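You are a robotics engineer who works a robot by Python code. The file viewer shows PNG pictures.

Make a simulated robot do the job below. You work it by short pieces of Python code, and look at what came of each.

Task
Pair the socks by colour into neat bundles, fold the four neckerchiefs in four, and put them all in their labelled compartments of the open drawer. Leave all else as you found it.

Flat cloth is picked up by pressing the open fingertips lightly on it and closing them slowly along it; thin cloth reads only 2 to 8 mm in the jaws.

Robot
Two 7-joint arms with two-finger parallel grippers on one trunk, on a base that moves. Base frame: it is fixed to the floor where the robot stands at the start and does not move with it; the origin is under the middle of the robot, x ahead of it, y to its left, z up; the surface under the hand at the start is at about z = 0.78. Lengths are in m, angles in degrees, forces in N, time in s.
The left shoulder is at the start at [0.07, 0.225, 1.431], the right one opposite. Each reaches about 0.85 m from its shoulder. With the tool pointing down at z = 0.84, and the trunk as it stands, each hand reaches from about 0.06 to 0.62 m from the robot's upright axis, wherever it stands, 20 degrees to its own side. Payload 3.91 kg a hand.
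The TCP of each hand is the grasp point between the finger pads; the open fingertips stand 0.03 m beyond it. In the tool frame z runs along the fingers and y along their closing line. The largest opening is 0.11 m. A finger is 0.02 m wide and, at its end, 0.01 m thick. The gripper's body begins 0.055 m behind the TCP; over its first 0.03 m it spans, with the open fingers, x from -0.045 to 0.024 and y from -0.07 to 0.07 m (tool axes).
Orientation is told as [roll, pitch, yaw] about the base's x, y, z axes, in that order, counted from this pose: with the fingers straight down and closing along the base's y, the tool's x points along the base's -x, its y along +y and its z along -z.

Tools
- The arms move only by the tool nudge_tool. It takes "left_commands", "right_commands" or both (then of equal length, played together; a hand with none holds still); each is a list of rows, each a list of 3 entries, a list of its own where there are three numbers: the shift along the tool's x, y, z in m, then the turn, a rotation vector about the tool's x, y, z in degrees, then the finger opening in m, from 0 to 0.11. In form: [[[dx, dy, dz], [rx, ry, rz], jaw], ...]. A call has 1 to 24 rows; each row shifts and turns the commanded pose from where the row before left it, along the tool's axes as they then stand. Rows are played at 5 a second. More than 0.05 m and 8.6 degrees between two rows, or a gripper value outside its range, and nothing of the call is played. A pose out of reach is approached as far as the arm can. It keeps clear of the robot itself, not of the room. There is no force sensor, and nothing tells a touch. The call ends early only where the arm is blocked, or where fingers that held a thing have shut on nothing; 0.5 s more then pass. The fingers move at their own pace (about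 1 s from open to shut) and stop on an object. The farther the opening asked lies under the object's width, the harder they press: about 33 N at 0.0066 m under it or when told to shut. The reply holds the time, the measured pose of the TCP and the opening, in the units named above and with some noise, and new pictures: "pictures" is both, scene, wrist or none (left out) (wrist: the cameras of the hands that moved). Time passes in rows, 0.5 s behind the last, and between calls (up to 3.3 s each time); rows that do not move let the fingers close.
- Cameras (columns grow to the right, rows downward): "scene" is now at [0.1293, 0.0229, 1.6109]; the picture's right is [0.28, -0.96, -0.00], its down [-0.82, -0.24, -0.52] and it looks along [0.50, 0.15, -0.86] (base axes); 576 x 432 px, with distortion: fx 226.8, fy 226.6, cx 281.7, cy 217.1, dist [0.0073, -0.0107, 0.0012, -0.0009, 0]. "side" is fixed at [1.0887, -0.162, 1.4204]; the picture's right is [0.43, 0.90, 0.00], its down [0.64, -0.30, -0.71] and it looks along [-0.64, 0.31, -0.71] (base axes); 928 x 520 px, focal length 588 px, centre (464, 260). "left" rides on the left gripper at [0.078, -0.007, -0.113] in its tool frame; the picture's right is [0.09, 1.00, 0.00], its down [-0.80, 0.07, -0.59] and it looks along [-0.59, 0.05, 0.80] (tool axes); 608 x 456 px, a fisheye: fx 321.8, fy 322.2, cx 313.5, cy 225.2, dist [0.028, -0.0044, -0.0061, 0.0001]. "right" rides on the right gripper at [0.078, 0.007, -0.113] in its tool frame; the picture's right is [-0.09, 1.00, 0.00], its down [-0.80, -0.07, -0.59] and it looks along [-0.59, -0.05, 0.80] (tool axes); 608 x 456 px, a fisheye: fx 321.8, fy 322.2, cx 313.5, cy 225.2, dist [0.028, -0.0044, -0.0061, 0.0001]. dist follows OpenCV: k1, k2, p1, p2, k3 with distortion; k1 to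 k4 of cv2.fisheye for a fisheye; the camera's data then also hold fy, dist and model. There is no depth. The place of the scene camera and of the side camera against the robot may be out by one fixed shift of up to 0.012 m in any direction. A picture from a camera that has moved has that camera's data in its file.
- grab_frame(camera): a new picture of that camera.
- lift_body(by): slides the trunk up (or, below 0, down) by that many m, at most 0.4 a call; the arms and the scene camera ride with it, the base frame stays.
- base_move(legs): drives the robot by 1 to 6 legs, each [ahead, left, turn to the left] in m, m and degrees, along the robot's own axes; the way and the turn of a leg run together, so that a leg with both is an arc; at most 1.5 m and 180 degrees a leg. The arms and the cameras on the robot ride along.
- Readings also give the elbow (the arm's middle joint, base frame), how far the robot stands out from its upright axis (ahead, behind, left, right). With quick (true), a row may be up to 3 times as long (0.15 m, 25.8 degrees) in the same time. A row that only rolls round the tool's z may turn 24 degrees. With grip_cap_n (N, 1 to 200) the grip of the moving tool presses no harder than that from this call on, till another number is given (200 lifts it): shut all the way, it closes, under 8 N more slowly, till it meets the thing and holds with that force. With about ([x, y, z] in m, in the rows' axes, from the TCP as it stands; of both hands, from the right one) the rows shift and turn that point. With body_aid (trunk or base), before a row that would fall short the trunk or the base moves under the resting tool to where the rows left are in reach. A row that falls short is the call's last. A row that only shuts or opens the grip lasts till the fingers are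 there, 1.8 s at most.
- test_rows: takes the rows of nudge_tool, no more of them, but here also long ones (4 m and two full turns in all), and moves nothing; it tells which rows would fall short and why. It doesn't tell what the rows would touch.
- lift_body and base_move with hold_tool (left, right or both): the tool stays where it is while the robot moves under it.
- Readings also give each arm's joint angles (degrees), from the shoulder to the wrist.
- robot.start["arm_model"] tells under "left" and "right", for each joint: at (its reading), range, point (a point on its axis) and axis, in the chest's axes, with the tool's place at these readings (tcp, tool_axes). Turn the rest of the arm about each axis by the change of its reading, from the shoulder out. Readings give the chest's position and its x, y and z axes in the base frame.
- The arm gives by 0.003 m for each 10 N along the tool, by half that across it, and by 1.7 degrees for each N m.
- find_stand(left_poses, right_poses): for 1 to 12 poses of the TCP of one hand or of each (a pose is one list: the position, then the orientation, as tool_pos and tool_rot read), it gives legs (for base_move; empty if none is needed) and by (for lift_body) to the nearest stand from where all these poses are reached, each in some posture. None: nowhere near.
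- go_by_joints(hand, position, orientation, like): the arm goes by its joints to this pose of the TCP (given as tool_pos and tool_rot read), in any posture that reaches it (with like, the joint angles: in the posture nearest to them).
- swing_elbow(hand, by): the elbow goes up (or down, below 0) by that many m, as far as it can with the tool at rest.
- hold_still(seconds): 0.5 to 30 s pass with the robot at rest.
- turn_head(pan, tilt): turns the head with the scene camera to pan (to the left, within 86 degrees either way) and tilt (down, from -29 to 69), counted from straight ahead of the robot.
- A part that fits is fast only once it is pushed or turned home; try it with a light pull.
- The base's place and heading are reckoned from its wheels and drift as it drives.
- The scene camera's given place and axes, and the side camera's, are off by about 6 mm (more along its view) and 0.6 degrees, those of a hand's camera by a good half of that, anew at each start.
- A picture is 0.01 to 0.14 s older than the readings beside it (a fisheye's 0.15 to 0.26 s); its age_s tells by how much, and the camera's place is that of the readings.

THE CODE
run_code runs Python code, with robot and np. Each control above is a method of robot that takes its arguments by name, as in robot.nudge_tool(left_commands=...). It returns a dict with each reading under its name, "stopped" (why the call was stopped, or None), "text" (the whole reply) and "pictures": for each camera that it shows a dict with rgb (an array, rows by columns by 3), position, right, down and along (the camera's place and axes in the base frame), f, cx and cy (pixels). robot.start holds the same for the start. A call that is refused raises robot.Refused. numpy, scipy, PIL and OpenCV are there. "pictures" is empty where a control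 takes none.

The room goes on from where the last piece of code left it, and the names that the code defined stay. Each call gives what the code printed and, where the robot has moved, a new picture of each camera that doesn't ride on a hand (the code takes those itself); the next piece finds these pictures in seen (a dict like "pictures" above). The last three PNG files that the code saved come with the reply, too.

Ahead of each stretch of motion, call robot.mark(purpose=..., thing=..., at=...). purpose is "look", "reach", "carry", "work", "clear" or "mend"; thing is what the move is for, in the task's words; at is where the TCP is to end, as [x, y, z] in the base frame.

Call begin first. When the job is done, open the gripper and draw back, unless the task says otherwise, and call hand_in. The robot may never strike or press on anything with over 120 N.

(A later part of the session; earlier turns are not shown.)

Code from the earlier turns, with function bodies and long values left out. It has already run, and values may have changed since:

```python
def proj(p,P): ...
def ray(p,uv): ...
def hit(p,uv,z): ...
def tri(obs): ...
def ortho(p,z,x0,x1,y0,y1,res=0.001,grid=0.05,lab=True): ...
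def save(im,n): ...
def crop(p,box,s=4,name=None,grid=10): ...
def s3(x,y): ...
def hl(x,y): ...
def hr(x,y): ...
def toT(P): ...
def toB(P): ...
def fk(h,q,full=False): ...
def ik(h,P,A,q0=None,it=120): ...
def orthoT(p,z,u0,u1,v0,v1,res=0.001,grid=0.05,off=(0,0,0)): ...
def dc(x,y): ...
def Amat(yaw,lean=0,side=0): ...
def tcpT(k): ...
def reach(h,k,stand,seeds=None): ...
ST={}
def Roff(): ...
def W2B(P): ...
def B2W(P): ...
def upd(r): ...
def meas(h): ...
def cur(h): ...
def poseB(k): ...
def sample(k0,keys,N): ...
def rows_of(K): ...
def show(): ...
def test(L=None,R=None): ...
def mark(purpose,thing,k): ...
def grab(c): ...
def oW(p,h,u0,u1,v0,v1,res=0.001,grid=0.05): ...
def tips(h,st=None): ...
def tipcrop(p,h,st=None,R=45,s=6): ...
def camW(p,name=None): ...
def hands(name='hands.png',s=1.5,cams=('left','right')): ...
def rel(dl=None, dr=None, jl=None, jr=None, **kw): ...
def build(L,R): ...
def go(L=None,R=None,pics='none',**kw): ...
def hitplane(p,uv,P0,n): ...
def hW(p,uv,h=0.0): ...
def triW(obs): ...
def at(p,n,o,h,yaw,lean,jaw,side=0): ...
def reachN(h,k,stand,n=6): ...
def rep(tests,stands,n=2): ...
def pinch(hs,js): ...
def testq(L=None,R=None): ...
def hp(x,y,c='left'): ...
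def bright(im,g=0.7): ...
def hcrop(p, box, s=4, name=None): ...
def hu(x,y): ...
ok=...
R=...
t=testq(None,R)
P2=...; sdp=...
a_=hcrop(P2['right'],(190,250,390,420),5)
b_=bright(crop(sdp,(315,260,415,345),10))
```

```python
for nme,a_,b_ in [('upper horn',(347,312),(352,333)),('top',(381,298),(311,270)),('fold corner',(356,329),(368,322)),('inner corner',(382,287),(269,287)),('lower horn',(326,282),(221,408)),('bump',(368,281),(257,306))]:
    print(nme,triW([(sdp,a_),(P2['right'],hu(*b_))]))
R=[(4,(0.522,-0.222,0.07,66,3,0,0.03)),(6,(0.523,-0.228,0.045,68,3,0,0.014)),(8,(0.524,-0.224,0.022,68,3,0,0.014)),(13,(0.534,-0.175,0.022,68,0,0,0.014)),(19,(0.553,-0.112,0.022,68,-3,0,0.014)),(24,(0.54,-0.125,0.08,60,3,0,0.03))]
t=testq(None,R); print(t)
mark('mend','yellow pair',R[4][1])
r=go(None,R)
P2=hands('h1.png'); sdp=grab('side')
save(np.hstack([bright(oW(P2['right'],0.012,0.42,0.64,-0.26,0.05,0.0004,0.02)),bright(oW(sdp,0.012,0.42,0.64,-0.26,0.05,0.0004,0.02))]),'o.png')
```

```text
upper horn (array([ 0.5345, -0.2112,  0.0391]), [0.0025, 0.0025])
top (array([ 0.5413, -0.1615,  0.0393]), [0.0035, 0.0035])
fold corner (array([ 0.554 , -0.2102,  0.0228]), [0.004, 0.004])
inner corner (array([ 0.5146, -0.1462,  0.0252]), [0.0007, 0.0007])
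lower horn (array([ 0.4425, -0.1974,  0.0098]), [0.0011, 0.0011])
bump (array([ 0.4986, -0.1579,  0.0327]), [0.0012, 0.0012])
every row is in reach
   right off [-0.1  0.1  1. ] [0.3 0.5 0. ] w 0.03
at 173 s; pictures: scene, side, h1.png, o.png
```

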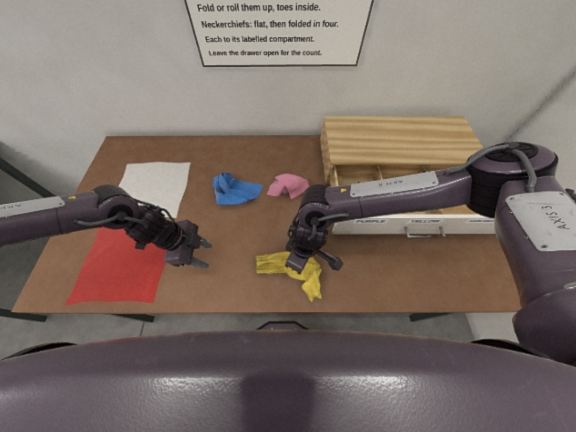

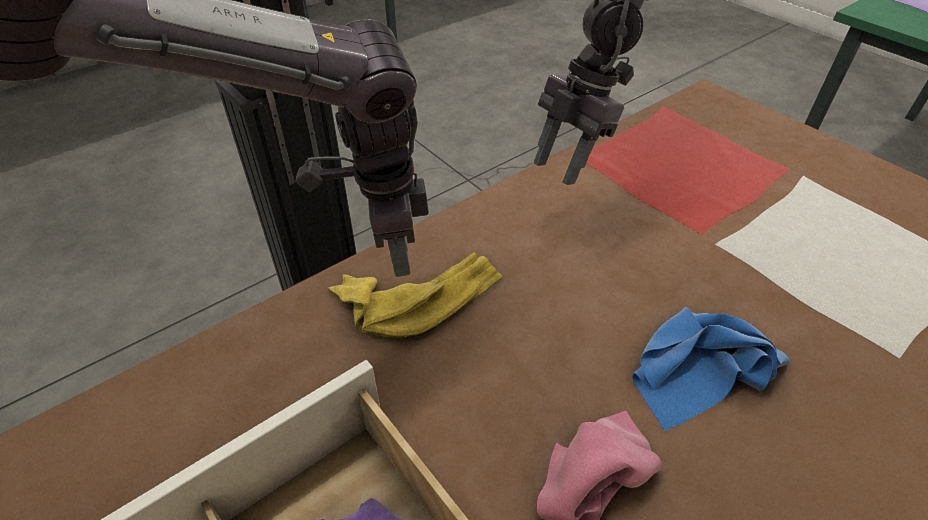

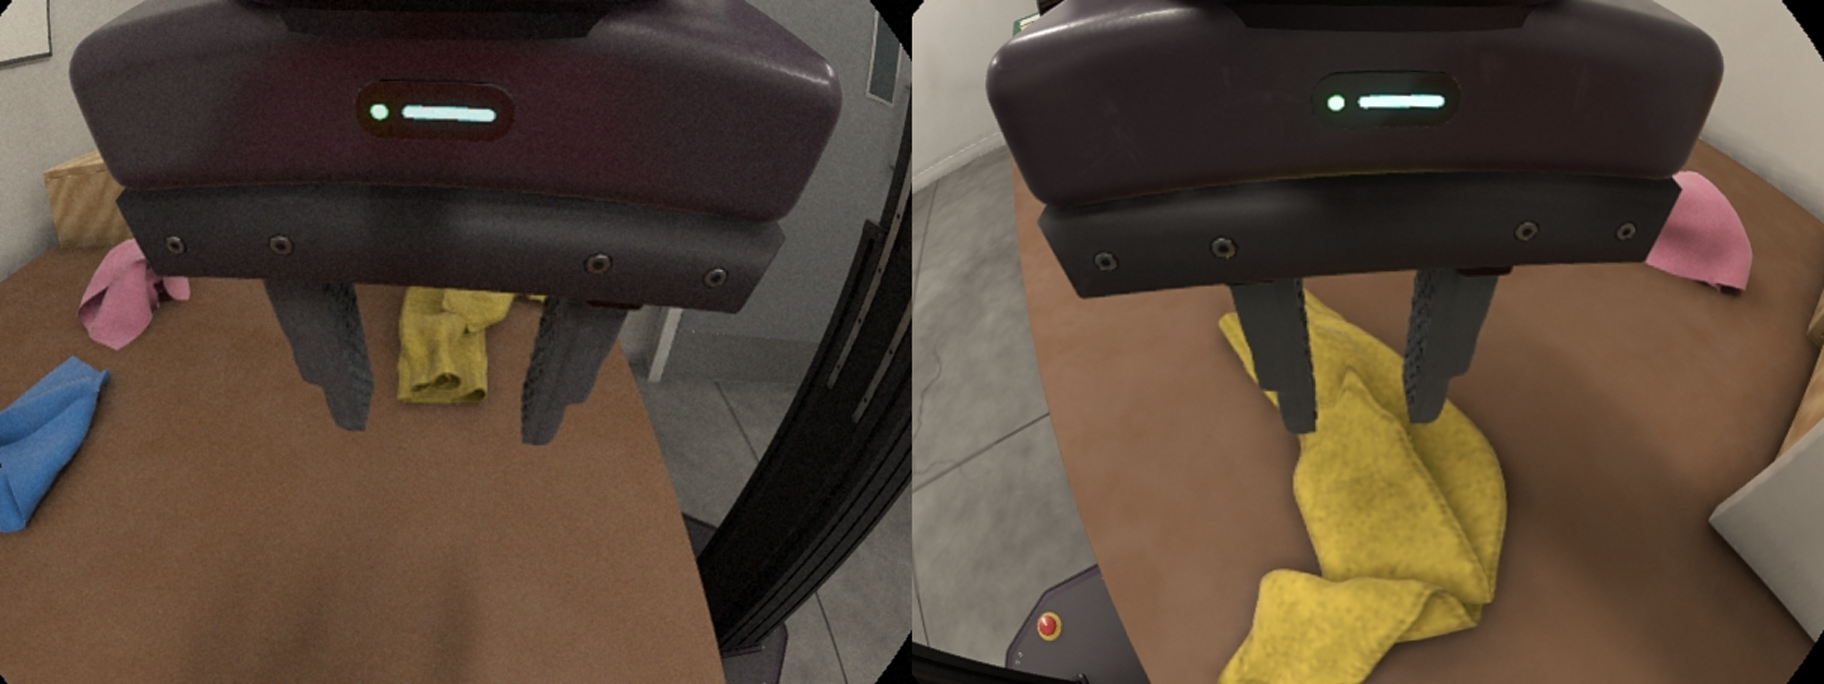

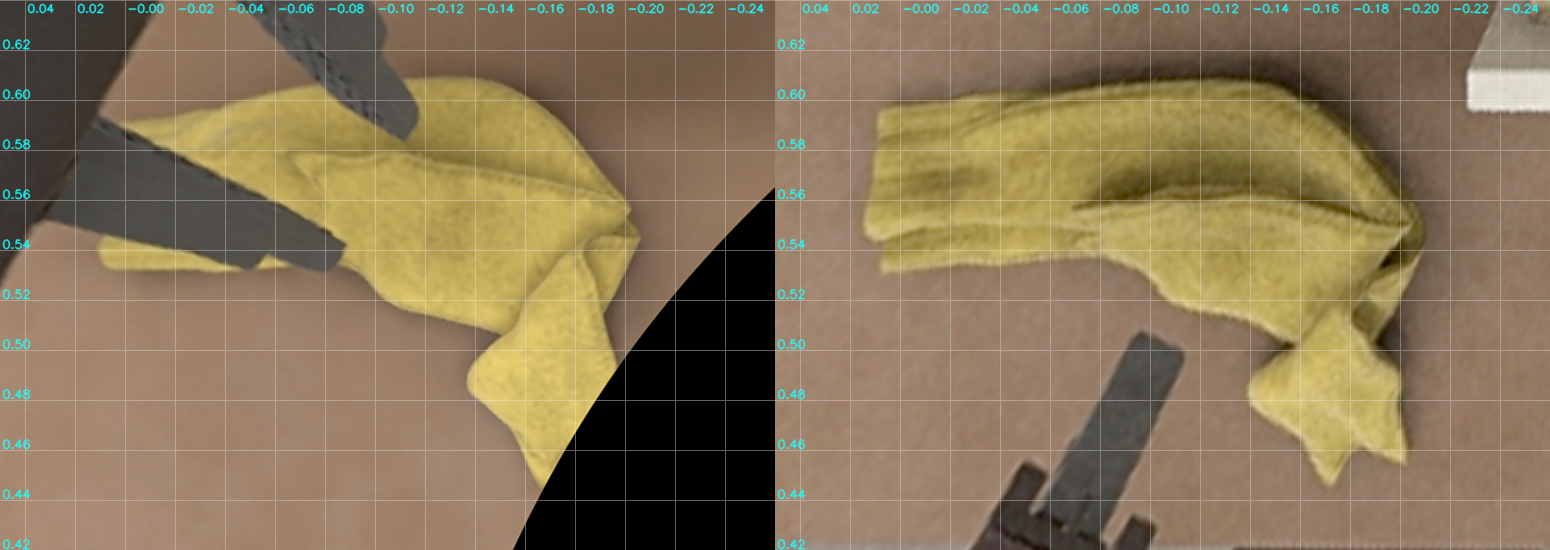

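```python
R=[(5,(0.50,-0.16,0.085,38,18,0,0.05)),(12,(0.478,-0.178,0.05,12,42,0,0.07))]
t=testq(None,R); print(t)
mark('mend','yellow pair',(0.478,-0.178,0.006,12,42,0))
r=go(None,R); show()
P2=hands('h1.png'); sdp=grab('side')
save(np.hstack([hcrop(P2['right'],(190,210,410,380),5),bright(crop(sdp,(315,255,415,340),10))]),'c.png')
```

```text
every row is in reach
   right off [-0.8  0.9  0.1] [-0.4 -0.4  0.2] w 0.07
left uvh [0.552  0.1472 0.11  ] ypr [-90.1  20.3   0.1] w 0.0505 q [78.9, 65.8, -116.6, 109.6, -43.3, -0.2, 37.9]
right uvh [ 0.4772 -0.1771  0.0501] ypr [11.6 41.6  0.2] w 0.07 q [45.0, 35.8, -140.2, 111.2, 68.0, -58.3, 56.8]
t 175.8 base [ 0.177 -0.072] 0.1 chest z 1.3611 stopped None
at 176 s; pictures: scene, side, h1.png
```

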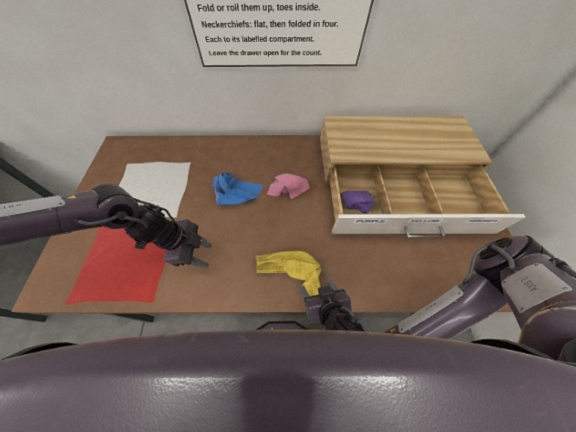

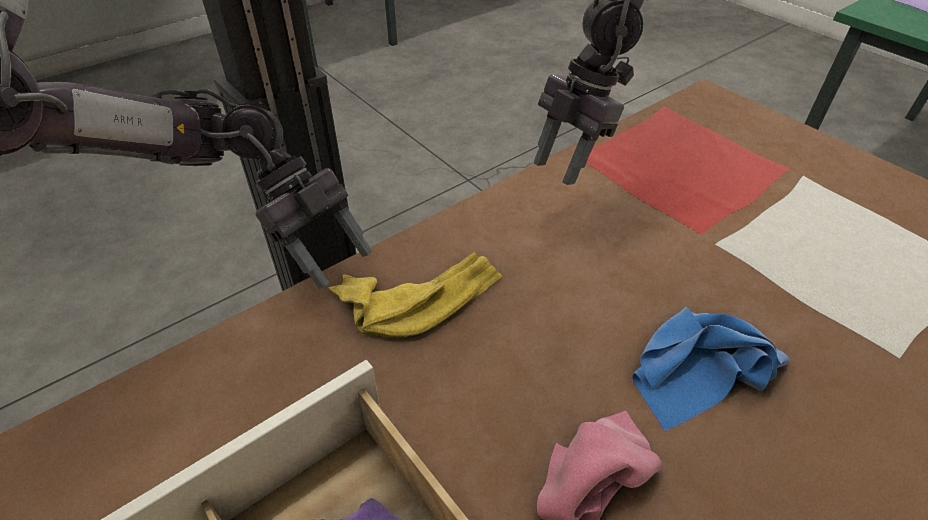

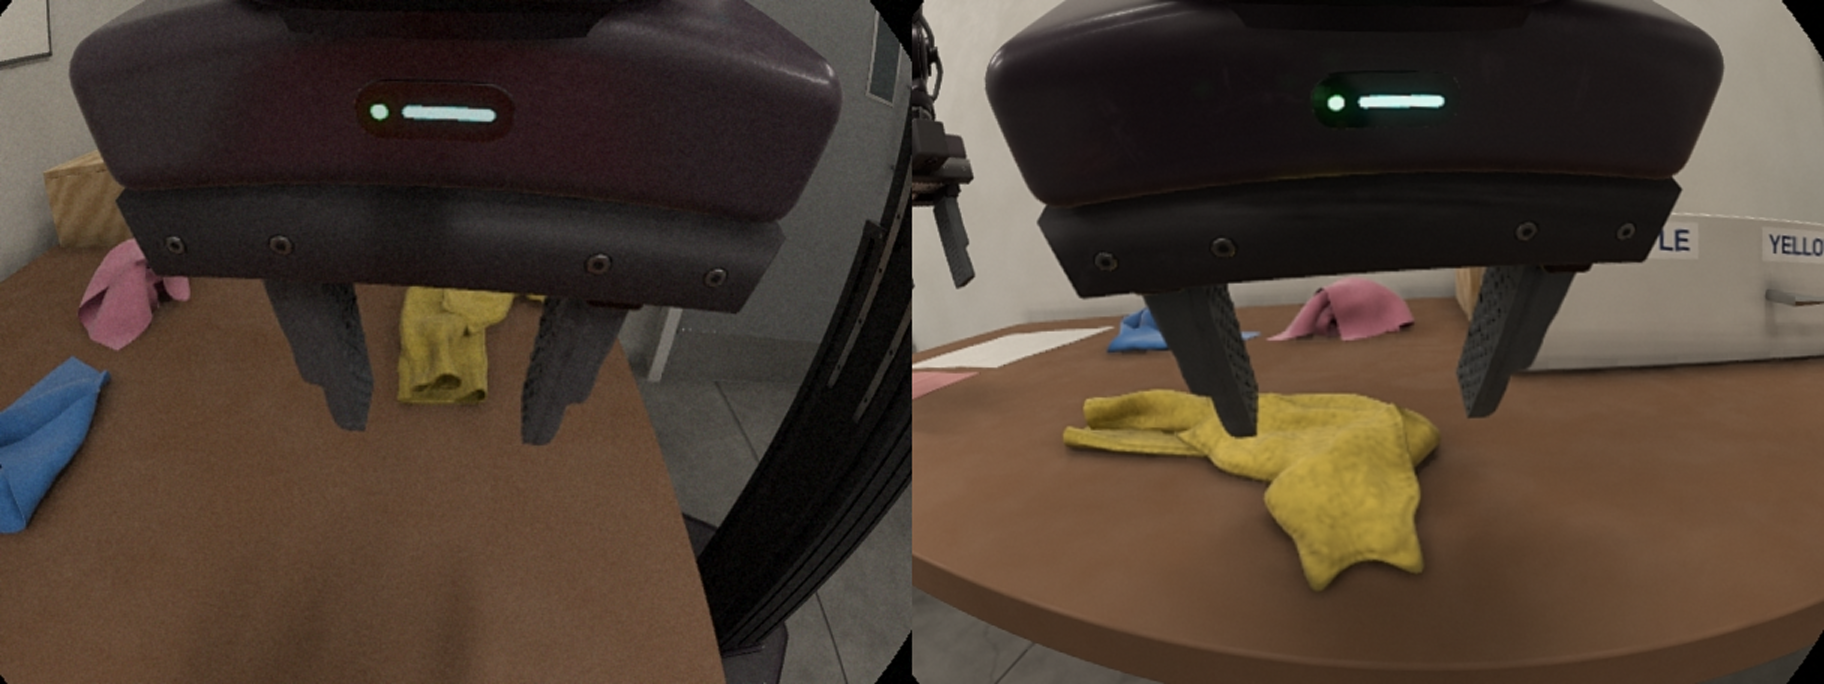

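```python
for nme,a_,b_ in [('horn L',(343,274),hp(1317,590,'right')),('horn R',(329,288),hp(1422,572,'right')),('wide L',(377,280),hp(1265,497,'right')),('wide R',(343,300),hp(1420,490,'right')),('top',(366,303),hp(1395,405,'right'))]:
    print(nme,triW([(sdp,a_),(P2['right'],b_)]))
save(bright(crop(sdp,(315,255,415,340),9)),'c3.png')
```

```text
horn L (array([ 0.4393, -0.1685,  0.0046]), [0.0003, 0.0003])
horn R (array([ 0.4506, -0.1995,  0.0041]), [0.0004, 0.0004])
wide L (array([ 0.486 , -0.1381,  0.01  ]), [0.0003, 0.0003])
wide R (array([ 0.4904, -0.1983,  0.0123]), [0.0003, 0.0003])
top (array([ 0.5326, -0.1855,  0.0329]), [0.0019, 0.0019])
at 176 s; pictures: c3.png
```

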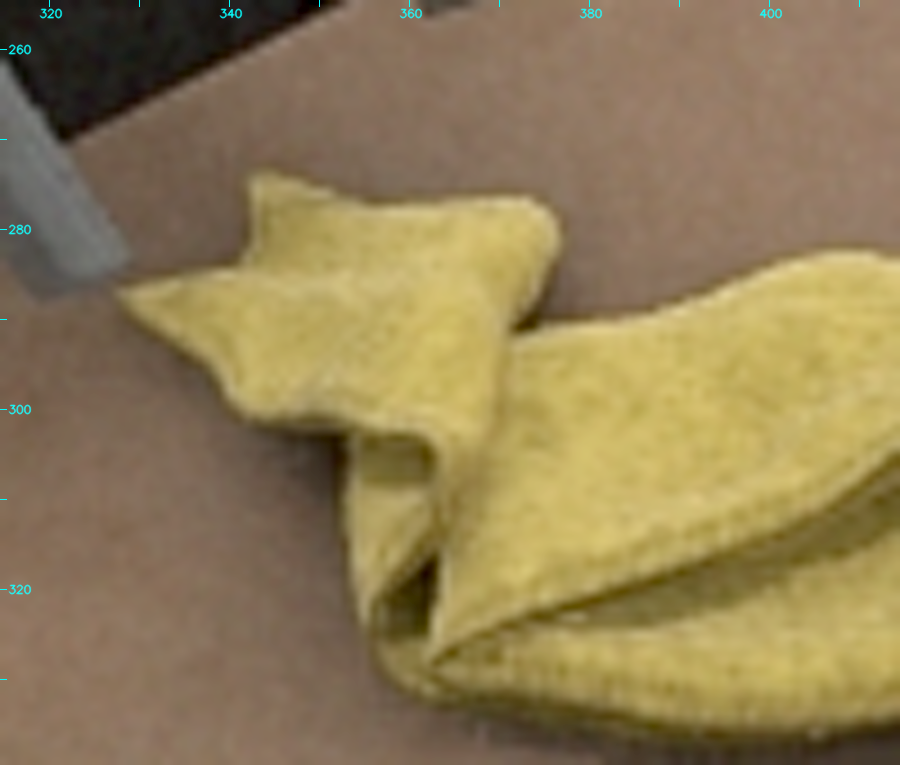

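```python
R=[(4,(0.472,-0.174,0.028,19,43,0,0.046)),(8,(0.472,-0.174,0.006,20,43,0,0.046))]
print(testq(None,R))
r=go(None,R); pinch('r',[0.03,0.014,0])
ok=None
for lean in (-38,-34,-30,-26):
    R=[(4,(0.476,-0.176,0.036,26,30,0,0)),(10,(0.497,-0.178,0.068,44,6,0,0)),(16,(0.523,-0.160,0.062,61,lean*0.5,0,0)),(22,(0.538,-0.138,0.033,70,lean,0,0))]
    t=testq(None,R); print(lean,t[:90])
    if t.startswith('every'): ok=R; break
if ok and ST['right_width']>0.002:
    mark('mend','yellow pair',R[-1][1])
    r=go(None,R); show()
P2=hands('h1.png'); sdp=grab('side')
save(bright(crop(sdp,(315,235,510,355),5)),'c.png')
```

```text
every row is in reach
   right off [ 0.3 -0.1  0.7] [-0.   0.2 -0. ] w 0.0454
pinch 0.0505 0.0036 3.4
-38 right hand would fall short: row 21 (row 21: the arm would meet the robot's body; short by
-34 every row is in reach
   right off [ 0.5 -1.5 -1. ] [-0.1 -0.1  0. ] w 0.0036
left uvh [0.552  0.1475 0.1099] ypr [-90.1  20.3   0.1] w 0.0505 q [78.9, 65.8, -116.6, 109.9, -43.2, -0.5, 38.1]
right uvh [ 0.5385 -0.1395  0.032 ] ypr [ 69.9 -34.1   0. ] w 0.0036 q [66.5, -17.9, -131.1, 48.4, -84.5, 5.8, 93.3]
t 186.8 base [ 0.177 -0.072] 0.1 chest z 1.3615 stopped None
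at 188 s; pictures: scene, side, h1.png, c.png
```

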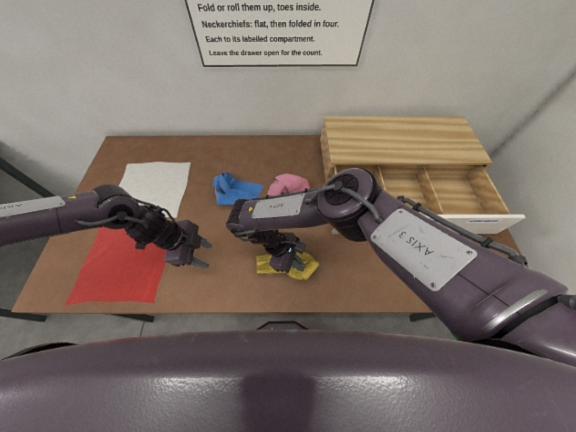

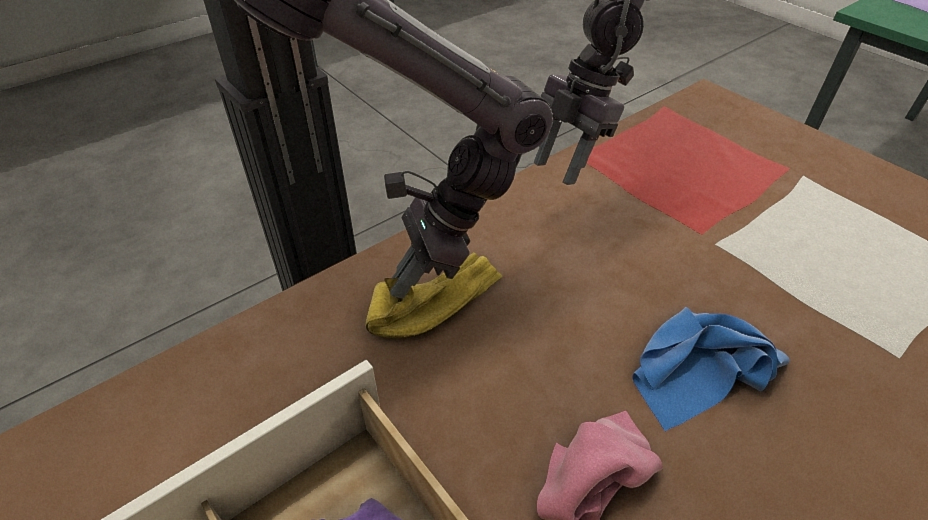

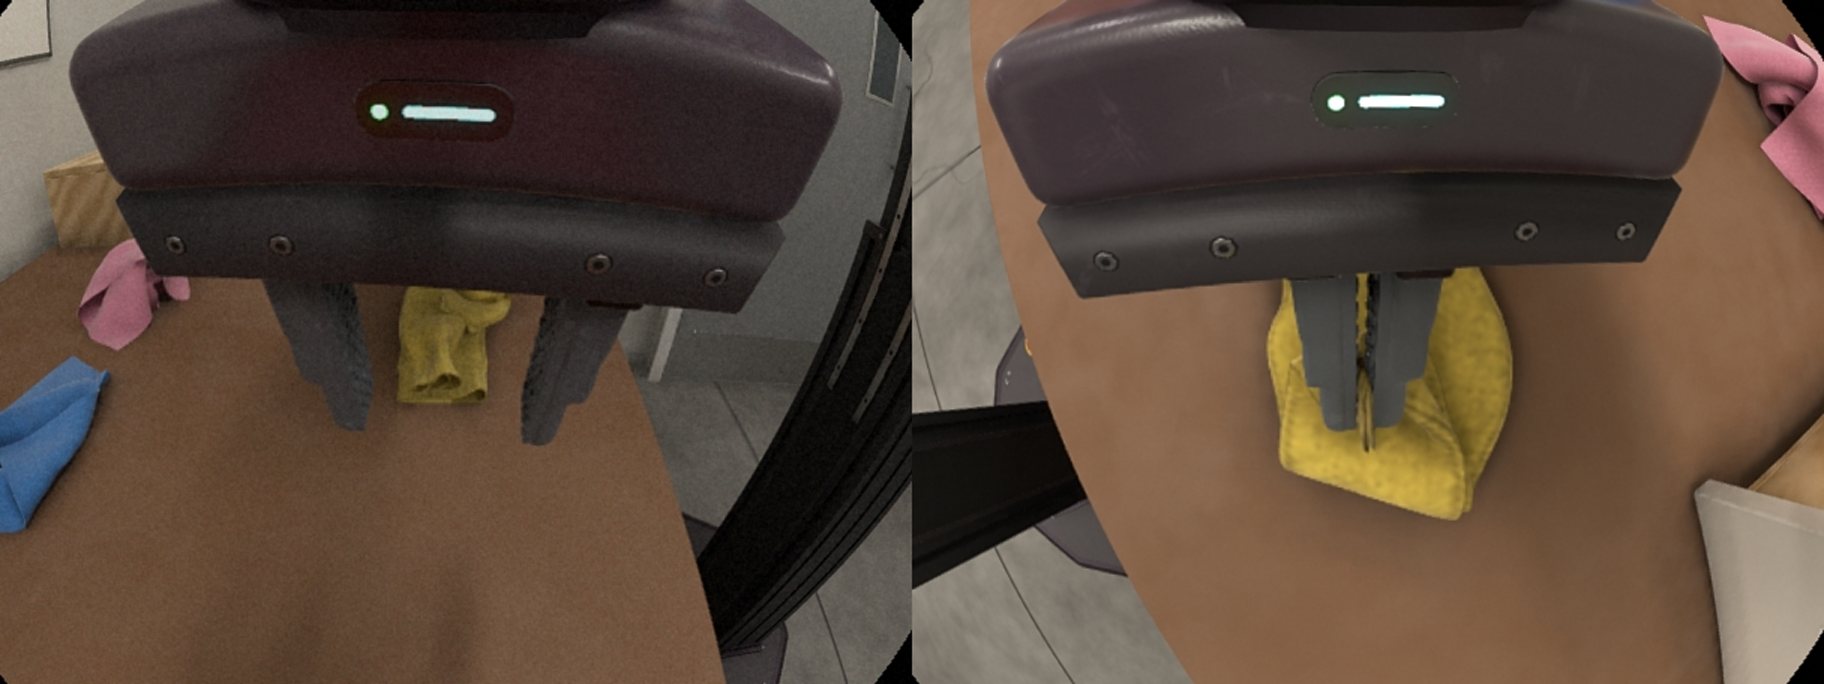

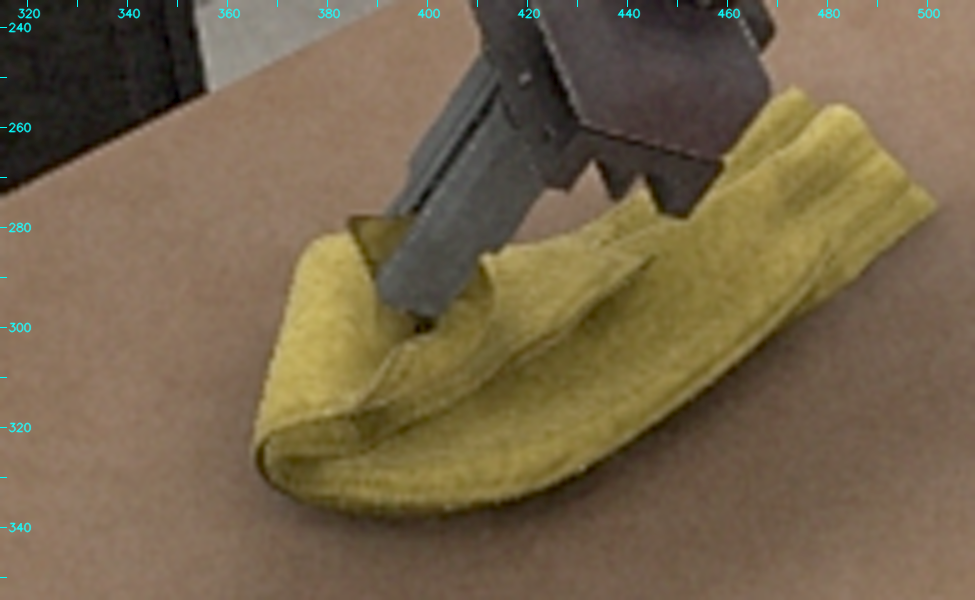

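```python
R=[(3,(0.543,-0.132,0.027,70,-30,0,0)),(4,(0.544,-0.130,0.027,70,-29,0,0.014)),(9,(0.551,-0.112,0.028,70,-22,0,0.03)),(12,(0.552,-0.11,0.042,70,-15,0,0.07)),(18,(0.54,-0.145,0.09,68,5,0,0.07))]
t=testq(None,R); print(t)
if t.startswith('every'):
    mark('clear','yellow pair',R[-1][1])
    r=go(None,R); show()
    P2=hands('h1.png'); sdp=grab('side')
    save(np.hstack([bright(oW(P2['right'],0.015,0.44,0.64,-0.26,0.05,0.0004,0.02)),bright(oW(sdp,0.015,0.44,0.64,-0.26,0.05,0.0004,0.02))]),'o.png')
```

```text
every row is in reach
   right off [0.7 0.3 0.4] [ 0.4 -0.1 -0.2] w 0.0699
left uvh [0.552  0.1475 0.1099] ypr [-90.1  20.3   0.1] w 0.0505 q [78.8, 65.9, -116.6, 109.7, -43.1, -0.3, 37.9]
right uvh [ 0.5407 -0.1447  0.0904] ypr [68.4  4.9 -0.2] w 0.0699 q [82.8, 26.0, -122.6, 107.1, -51.9, -17.3, 98.5]
t 196.3 base [ 0.177 -0.072] 0.1 chest z 1.3621 stopped None
at 196 s; pictures: scene, side, h1.png, o.png
```

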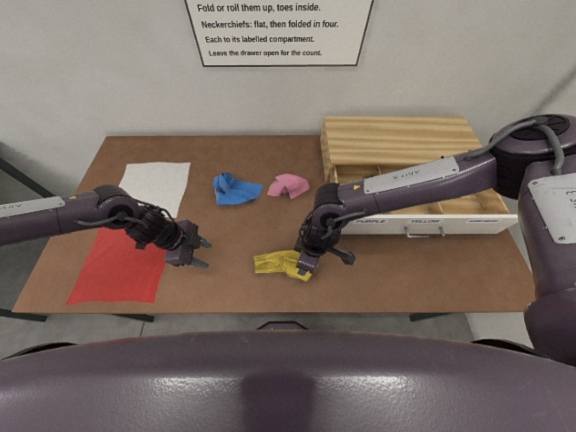

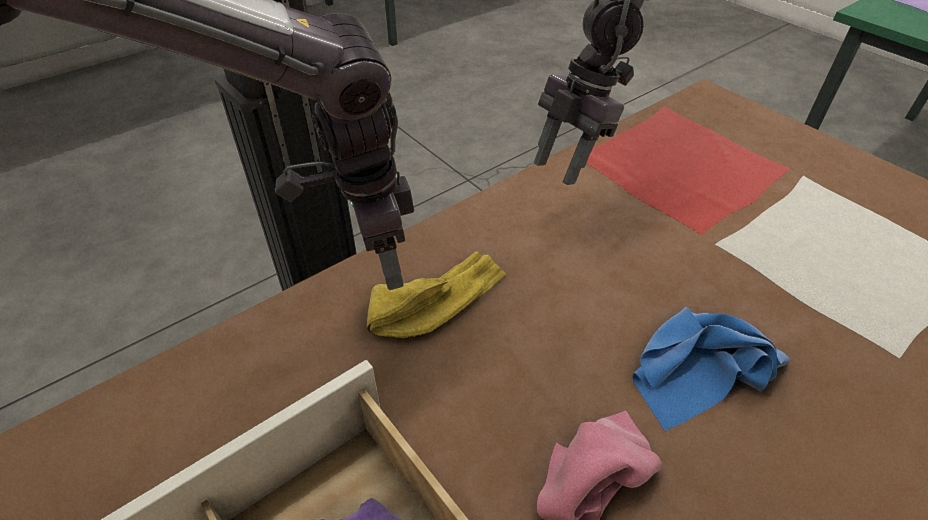

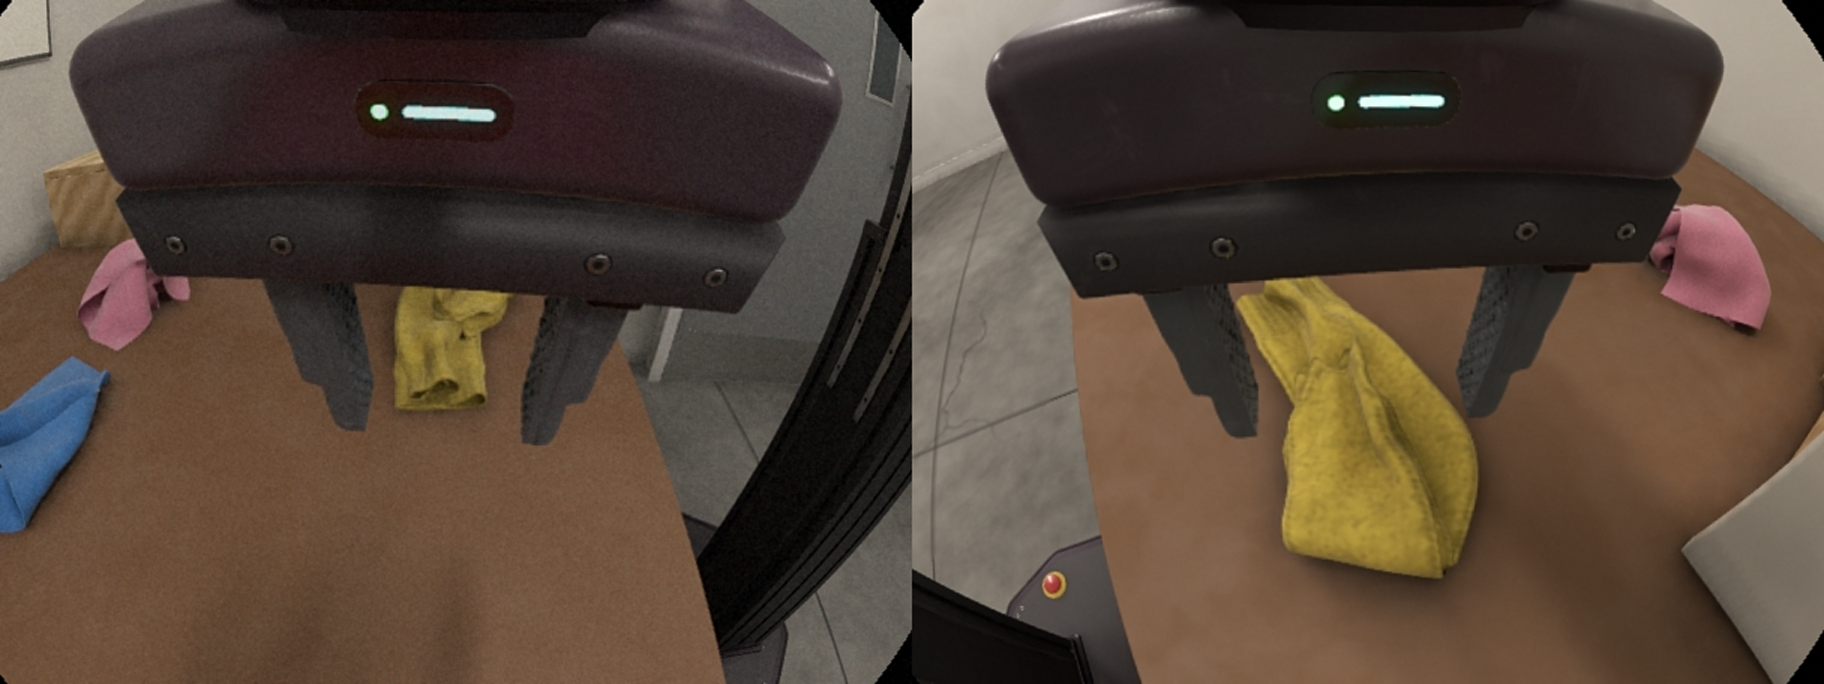

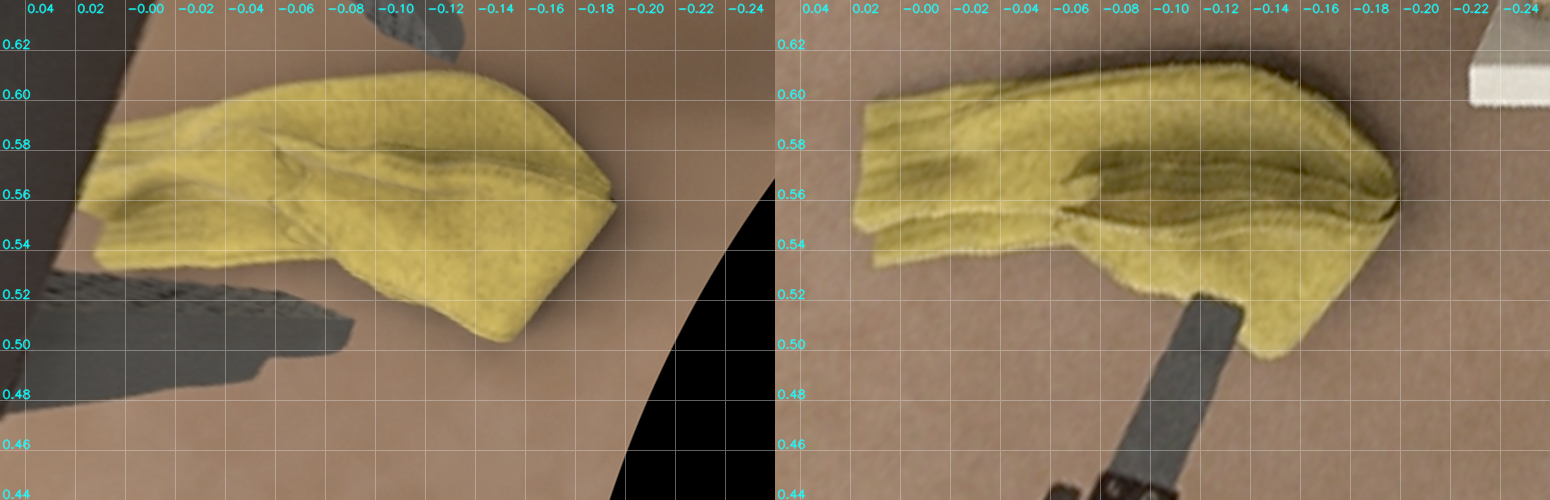

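```python
mark('reach','yellow pair',(0.565,-0.004,0.005,-90,44,0))
r=upd(robot.base_move(legs=[[0,-0.11,0]]))
L=[(6,(0.56,0.012,0.075,-91,34,0,0.052)),(12,(0.565,-0.004,0.03,-91,44,0,0.052))]
R=[(12,(0.50,-0.43,0.11,68,15,0,0.10))]
print(testq(L,R))
r=go(L,R); show()
P2=hands('h1.png'); sdp=grab('side')
save(bright(crop(sdp,(350,220,540,350),5)),'c.png')
```

```text
every row is in reach
   left off [-0.2  1.4 -0.8] [-0.2 -0.2  0.3] w 0.0505
   right off [-0.3  1.8  0.7] [ 0.2 -0.2  0.2] w 0.1008
left uvh [ 0.5648 -0.0026  0.0292] ypr [-91.2  43.8   0.3] w 0.0505 q [59.4, 55.3, -114.8, 84.5, -18.2, 26.7, 28.5]
right uvh [ 0.4997 -0.4282  0.1107] ypr [68.2 14.8  0.2] w 0.1008 q [80.4, 76.7, -123.3, 122.2, -39.7, -15.2, 55.8]
t 202.0 base [ 0.179 -0.179] 0.2 chest z 1.3618 stopped None
at 202 s; pictures: scene, side, h1.png, c.png
```

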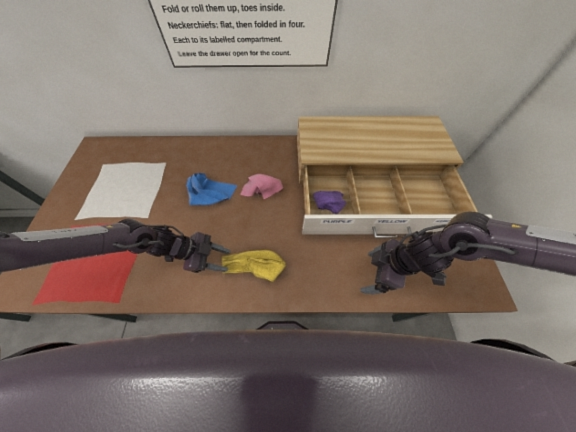

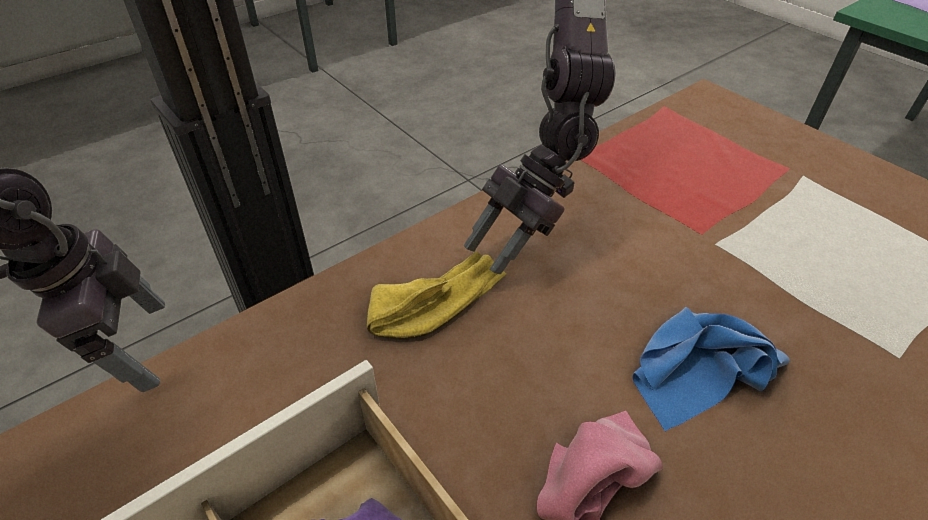

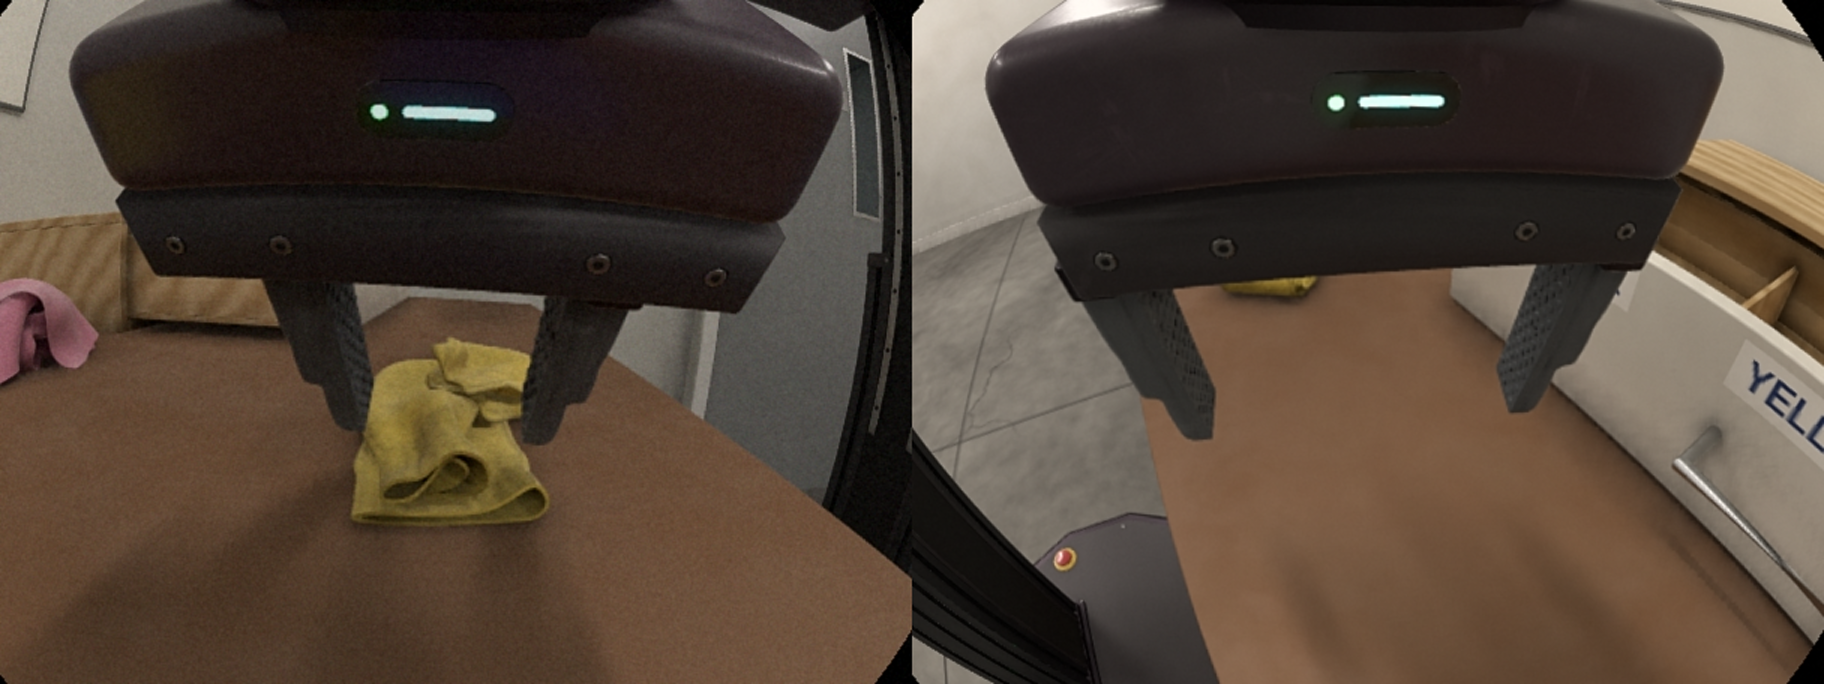

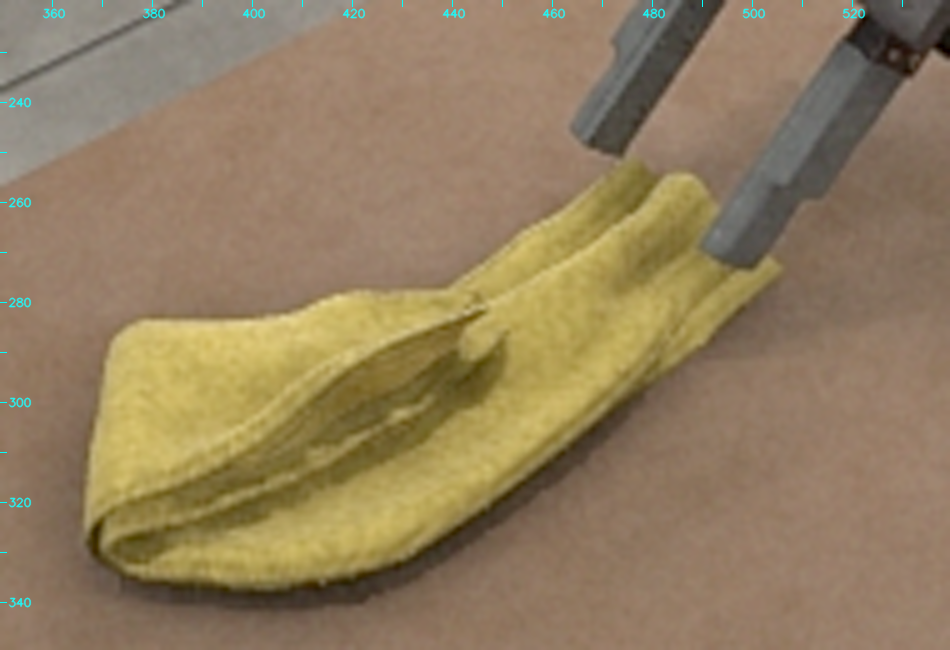

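```python
e=hW(P2['left'],[hp(353,522),hp(548,517)],0.002); print(e); m=e.mean(0)
g=(m[0],m[1]-0.02)
L=[(5,(g[0],g[1],0.0055,-91,44,0,0.0505))]
r=go(L); pinch('l',[0.038,0.025,0.012,0])
ok=None
for lean in (-40,-36,-32,-28,-25):
    L=[(3,(g[0],g[1]-0.002,0.018,-91,41,0,0)),(8,(g[0],g[1]-0.02,0.058,-92,21,0,0)),(12,(0.562,-0.063,0.082,-94,1,0,0)),(16,(0.557,-0.108,0.075,-97,lean*0.52,0,0)),(22,(0.552,-0.138,0.047,-100,lean,0,0))]
    t=testq(L); print(lean,t[:80])
    if t.startswith('every'): ok=L; break
if ok and ST['left_width']>0.005:
    mark('work','yellow pair',L[-1][1])
    r=go(L); show()
P2=hands('h1.png'); sdp=grab('side')
save(bright(crop(sdp,(330,220,520,350),5)),'c.png')
```

```text
[[0.5886 0.0276]
 [0.5285 0.0164]]
   left off [ 1.8 -1.2  3.3] [ 0.1  0.5 -0.1] w 0.0505
pinch 0.0064 0.1008 3.0
-40 left hand would fall short: row 20, 21 (row 20: joint 5 at its end (1 is at the 
-36 left hand would fall short: row 21 (row 21: the arm would meet the robot's body;
-32 every row is in reach
   left off [0.4 0.8 0.2] [ 0.3 -0.3 -0.3] w 0.0064
left uvh [ 0.5524 -0.1372  0.0472] ypr [-99.7 -32.3  -0.3] w 0.0064 q [69.9, -18.8, -130.0, 61.3, -83.9, -8.8, 79.6]
right uvh [ 0.4998 -0.4291  0.1099] ypr [68.2 14.8  0.2] w 0.1008 q [80.4, 76.6, -123.3, 122.3, -39.9, -15.4, 56.1]
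t 211.7 base [ 0.179 -0.179] 0.2 chest z 1.3611 stopped None
at 212 s; pictures: scene, side, h1.png, c.png
```

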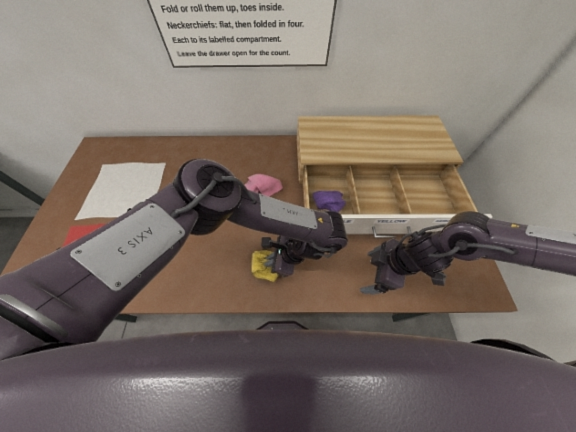

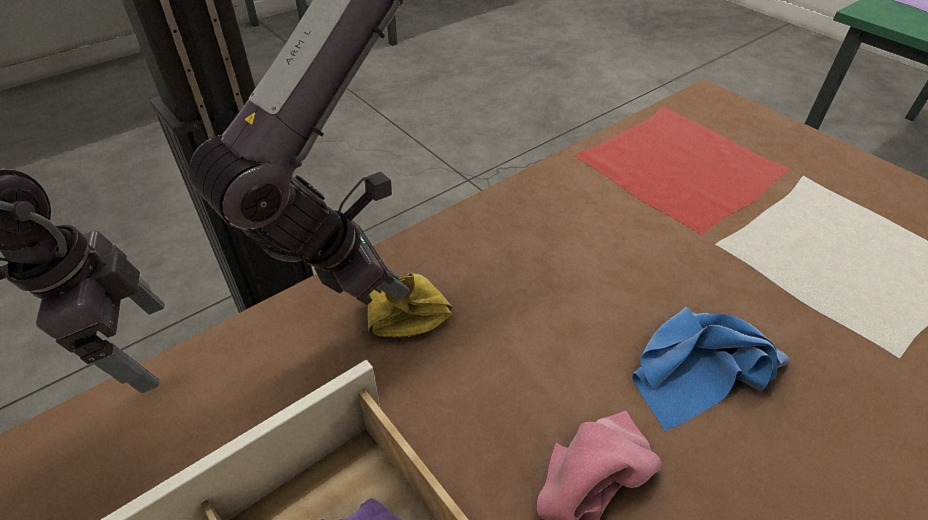

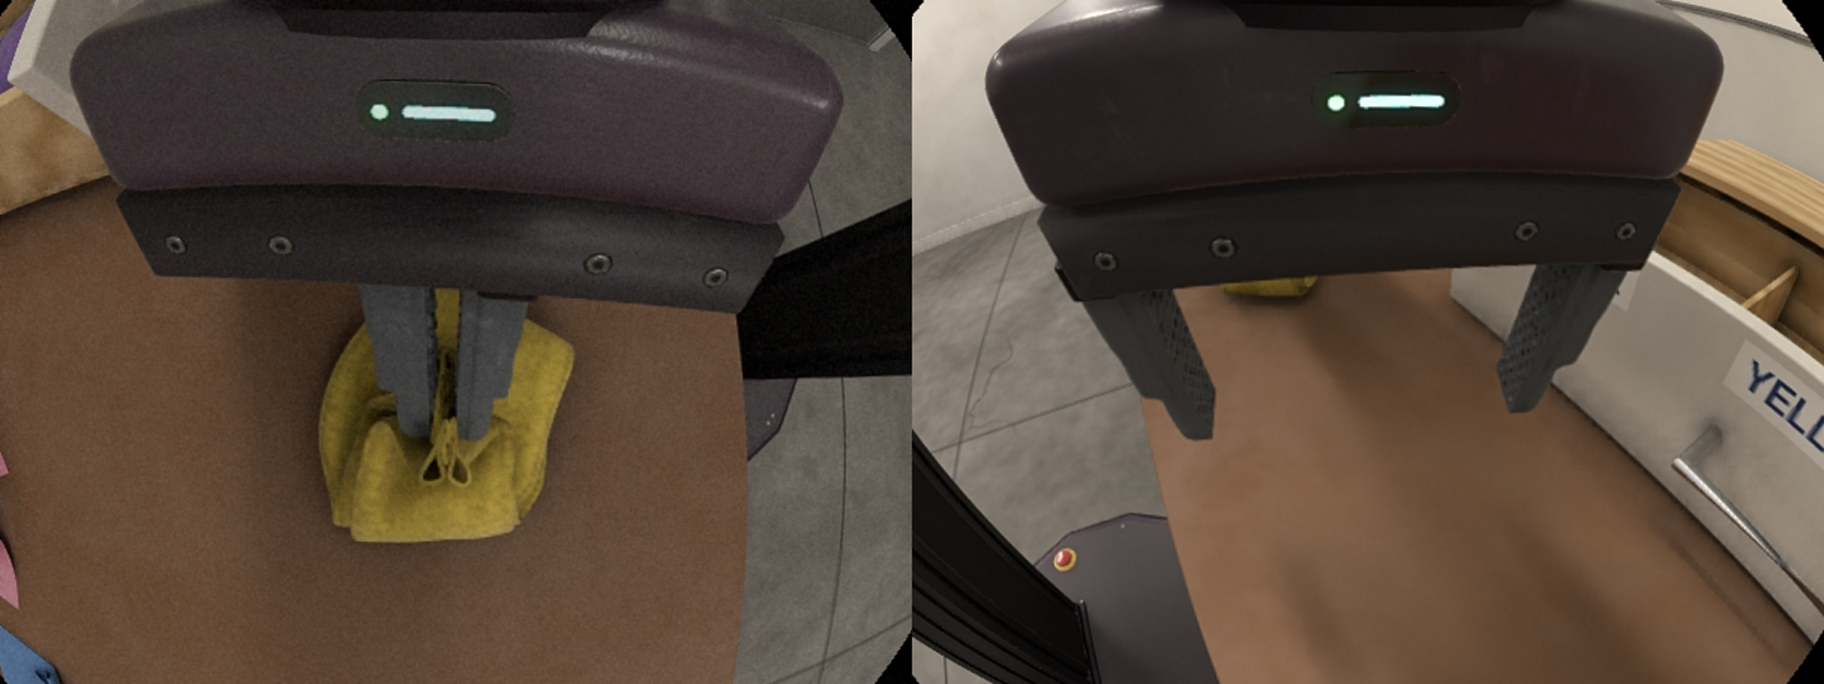

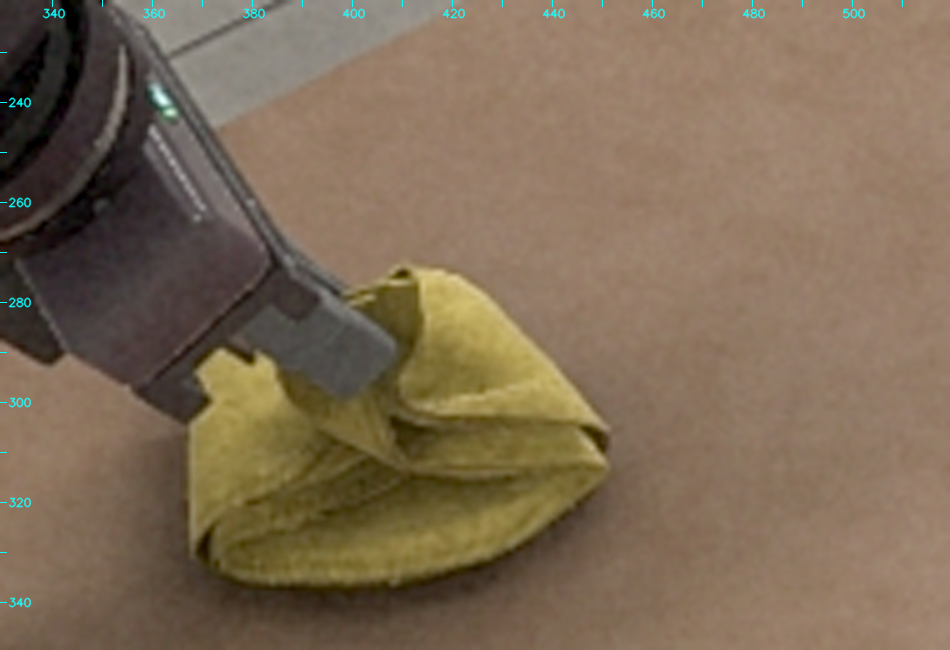

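```python
L=[(3,(0.551,-0.145,0.04,-100,-29,0,0)),(4,(0.5505,-0.147,0.04,-100,-28,0,0.017)),(9,(0.547,-0.167,0.04,-100,-22,0,0.032)),(12,(0.547,-0.168,0.055,-100,-15,0,0.075)),(18,(0.555,-0.115,0.095,-103,2,0,0.075))]
t=testq(L); print(t)
if t.startswith('every'):
    mark('clear','yellow pair',L[-1][1])
    r=go(L); show()
    P2=hands('h1.png'); sdp=grab('side')
    save(bright(crop(sdp,(330,220,520,350),5)),'c.png')
```

```text
every row is in reach
   left off [-0.8  0.1  0.1] [-0.1 -0.1  0.1] w 0.075
left uvh [ 0.5542 -0.1149  0.0951] ypr [-1.031e+02  1.900e+00  1.000e-01] w 0.075 q [83.6, 21.4, -121.2, 101.8, -56.1, -11.8, 64.8]
right uvh [ 0.4998 -0.429   0.1099] ypr [68.2 14.8  0.2] w 0.1008 q [80.2, 76.6, -123.4, 122.0, -39.4, -15.3, 55.7]
t 215.6 base [ 0.179 -0.179] 0.2 chest z 1.3631 stopped None
at 216 s; pictures: scene, side, h1.png, c.png
```

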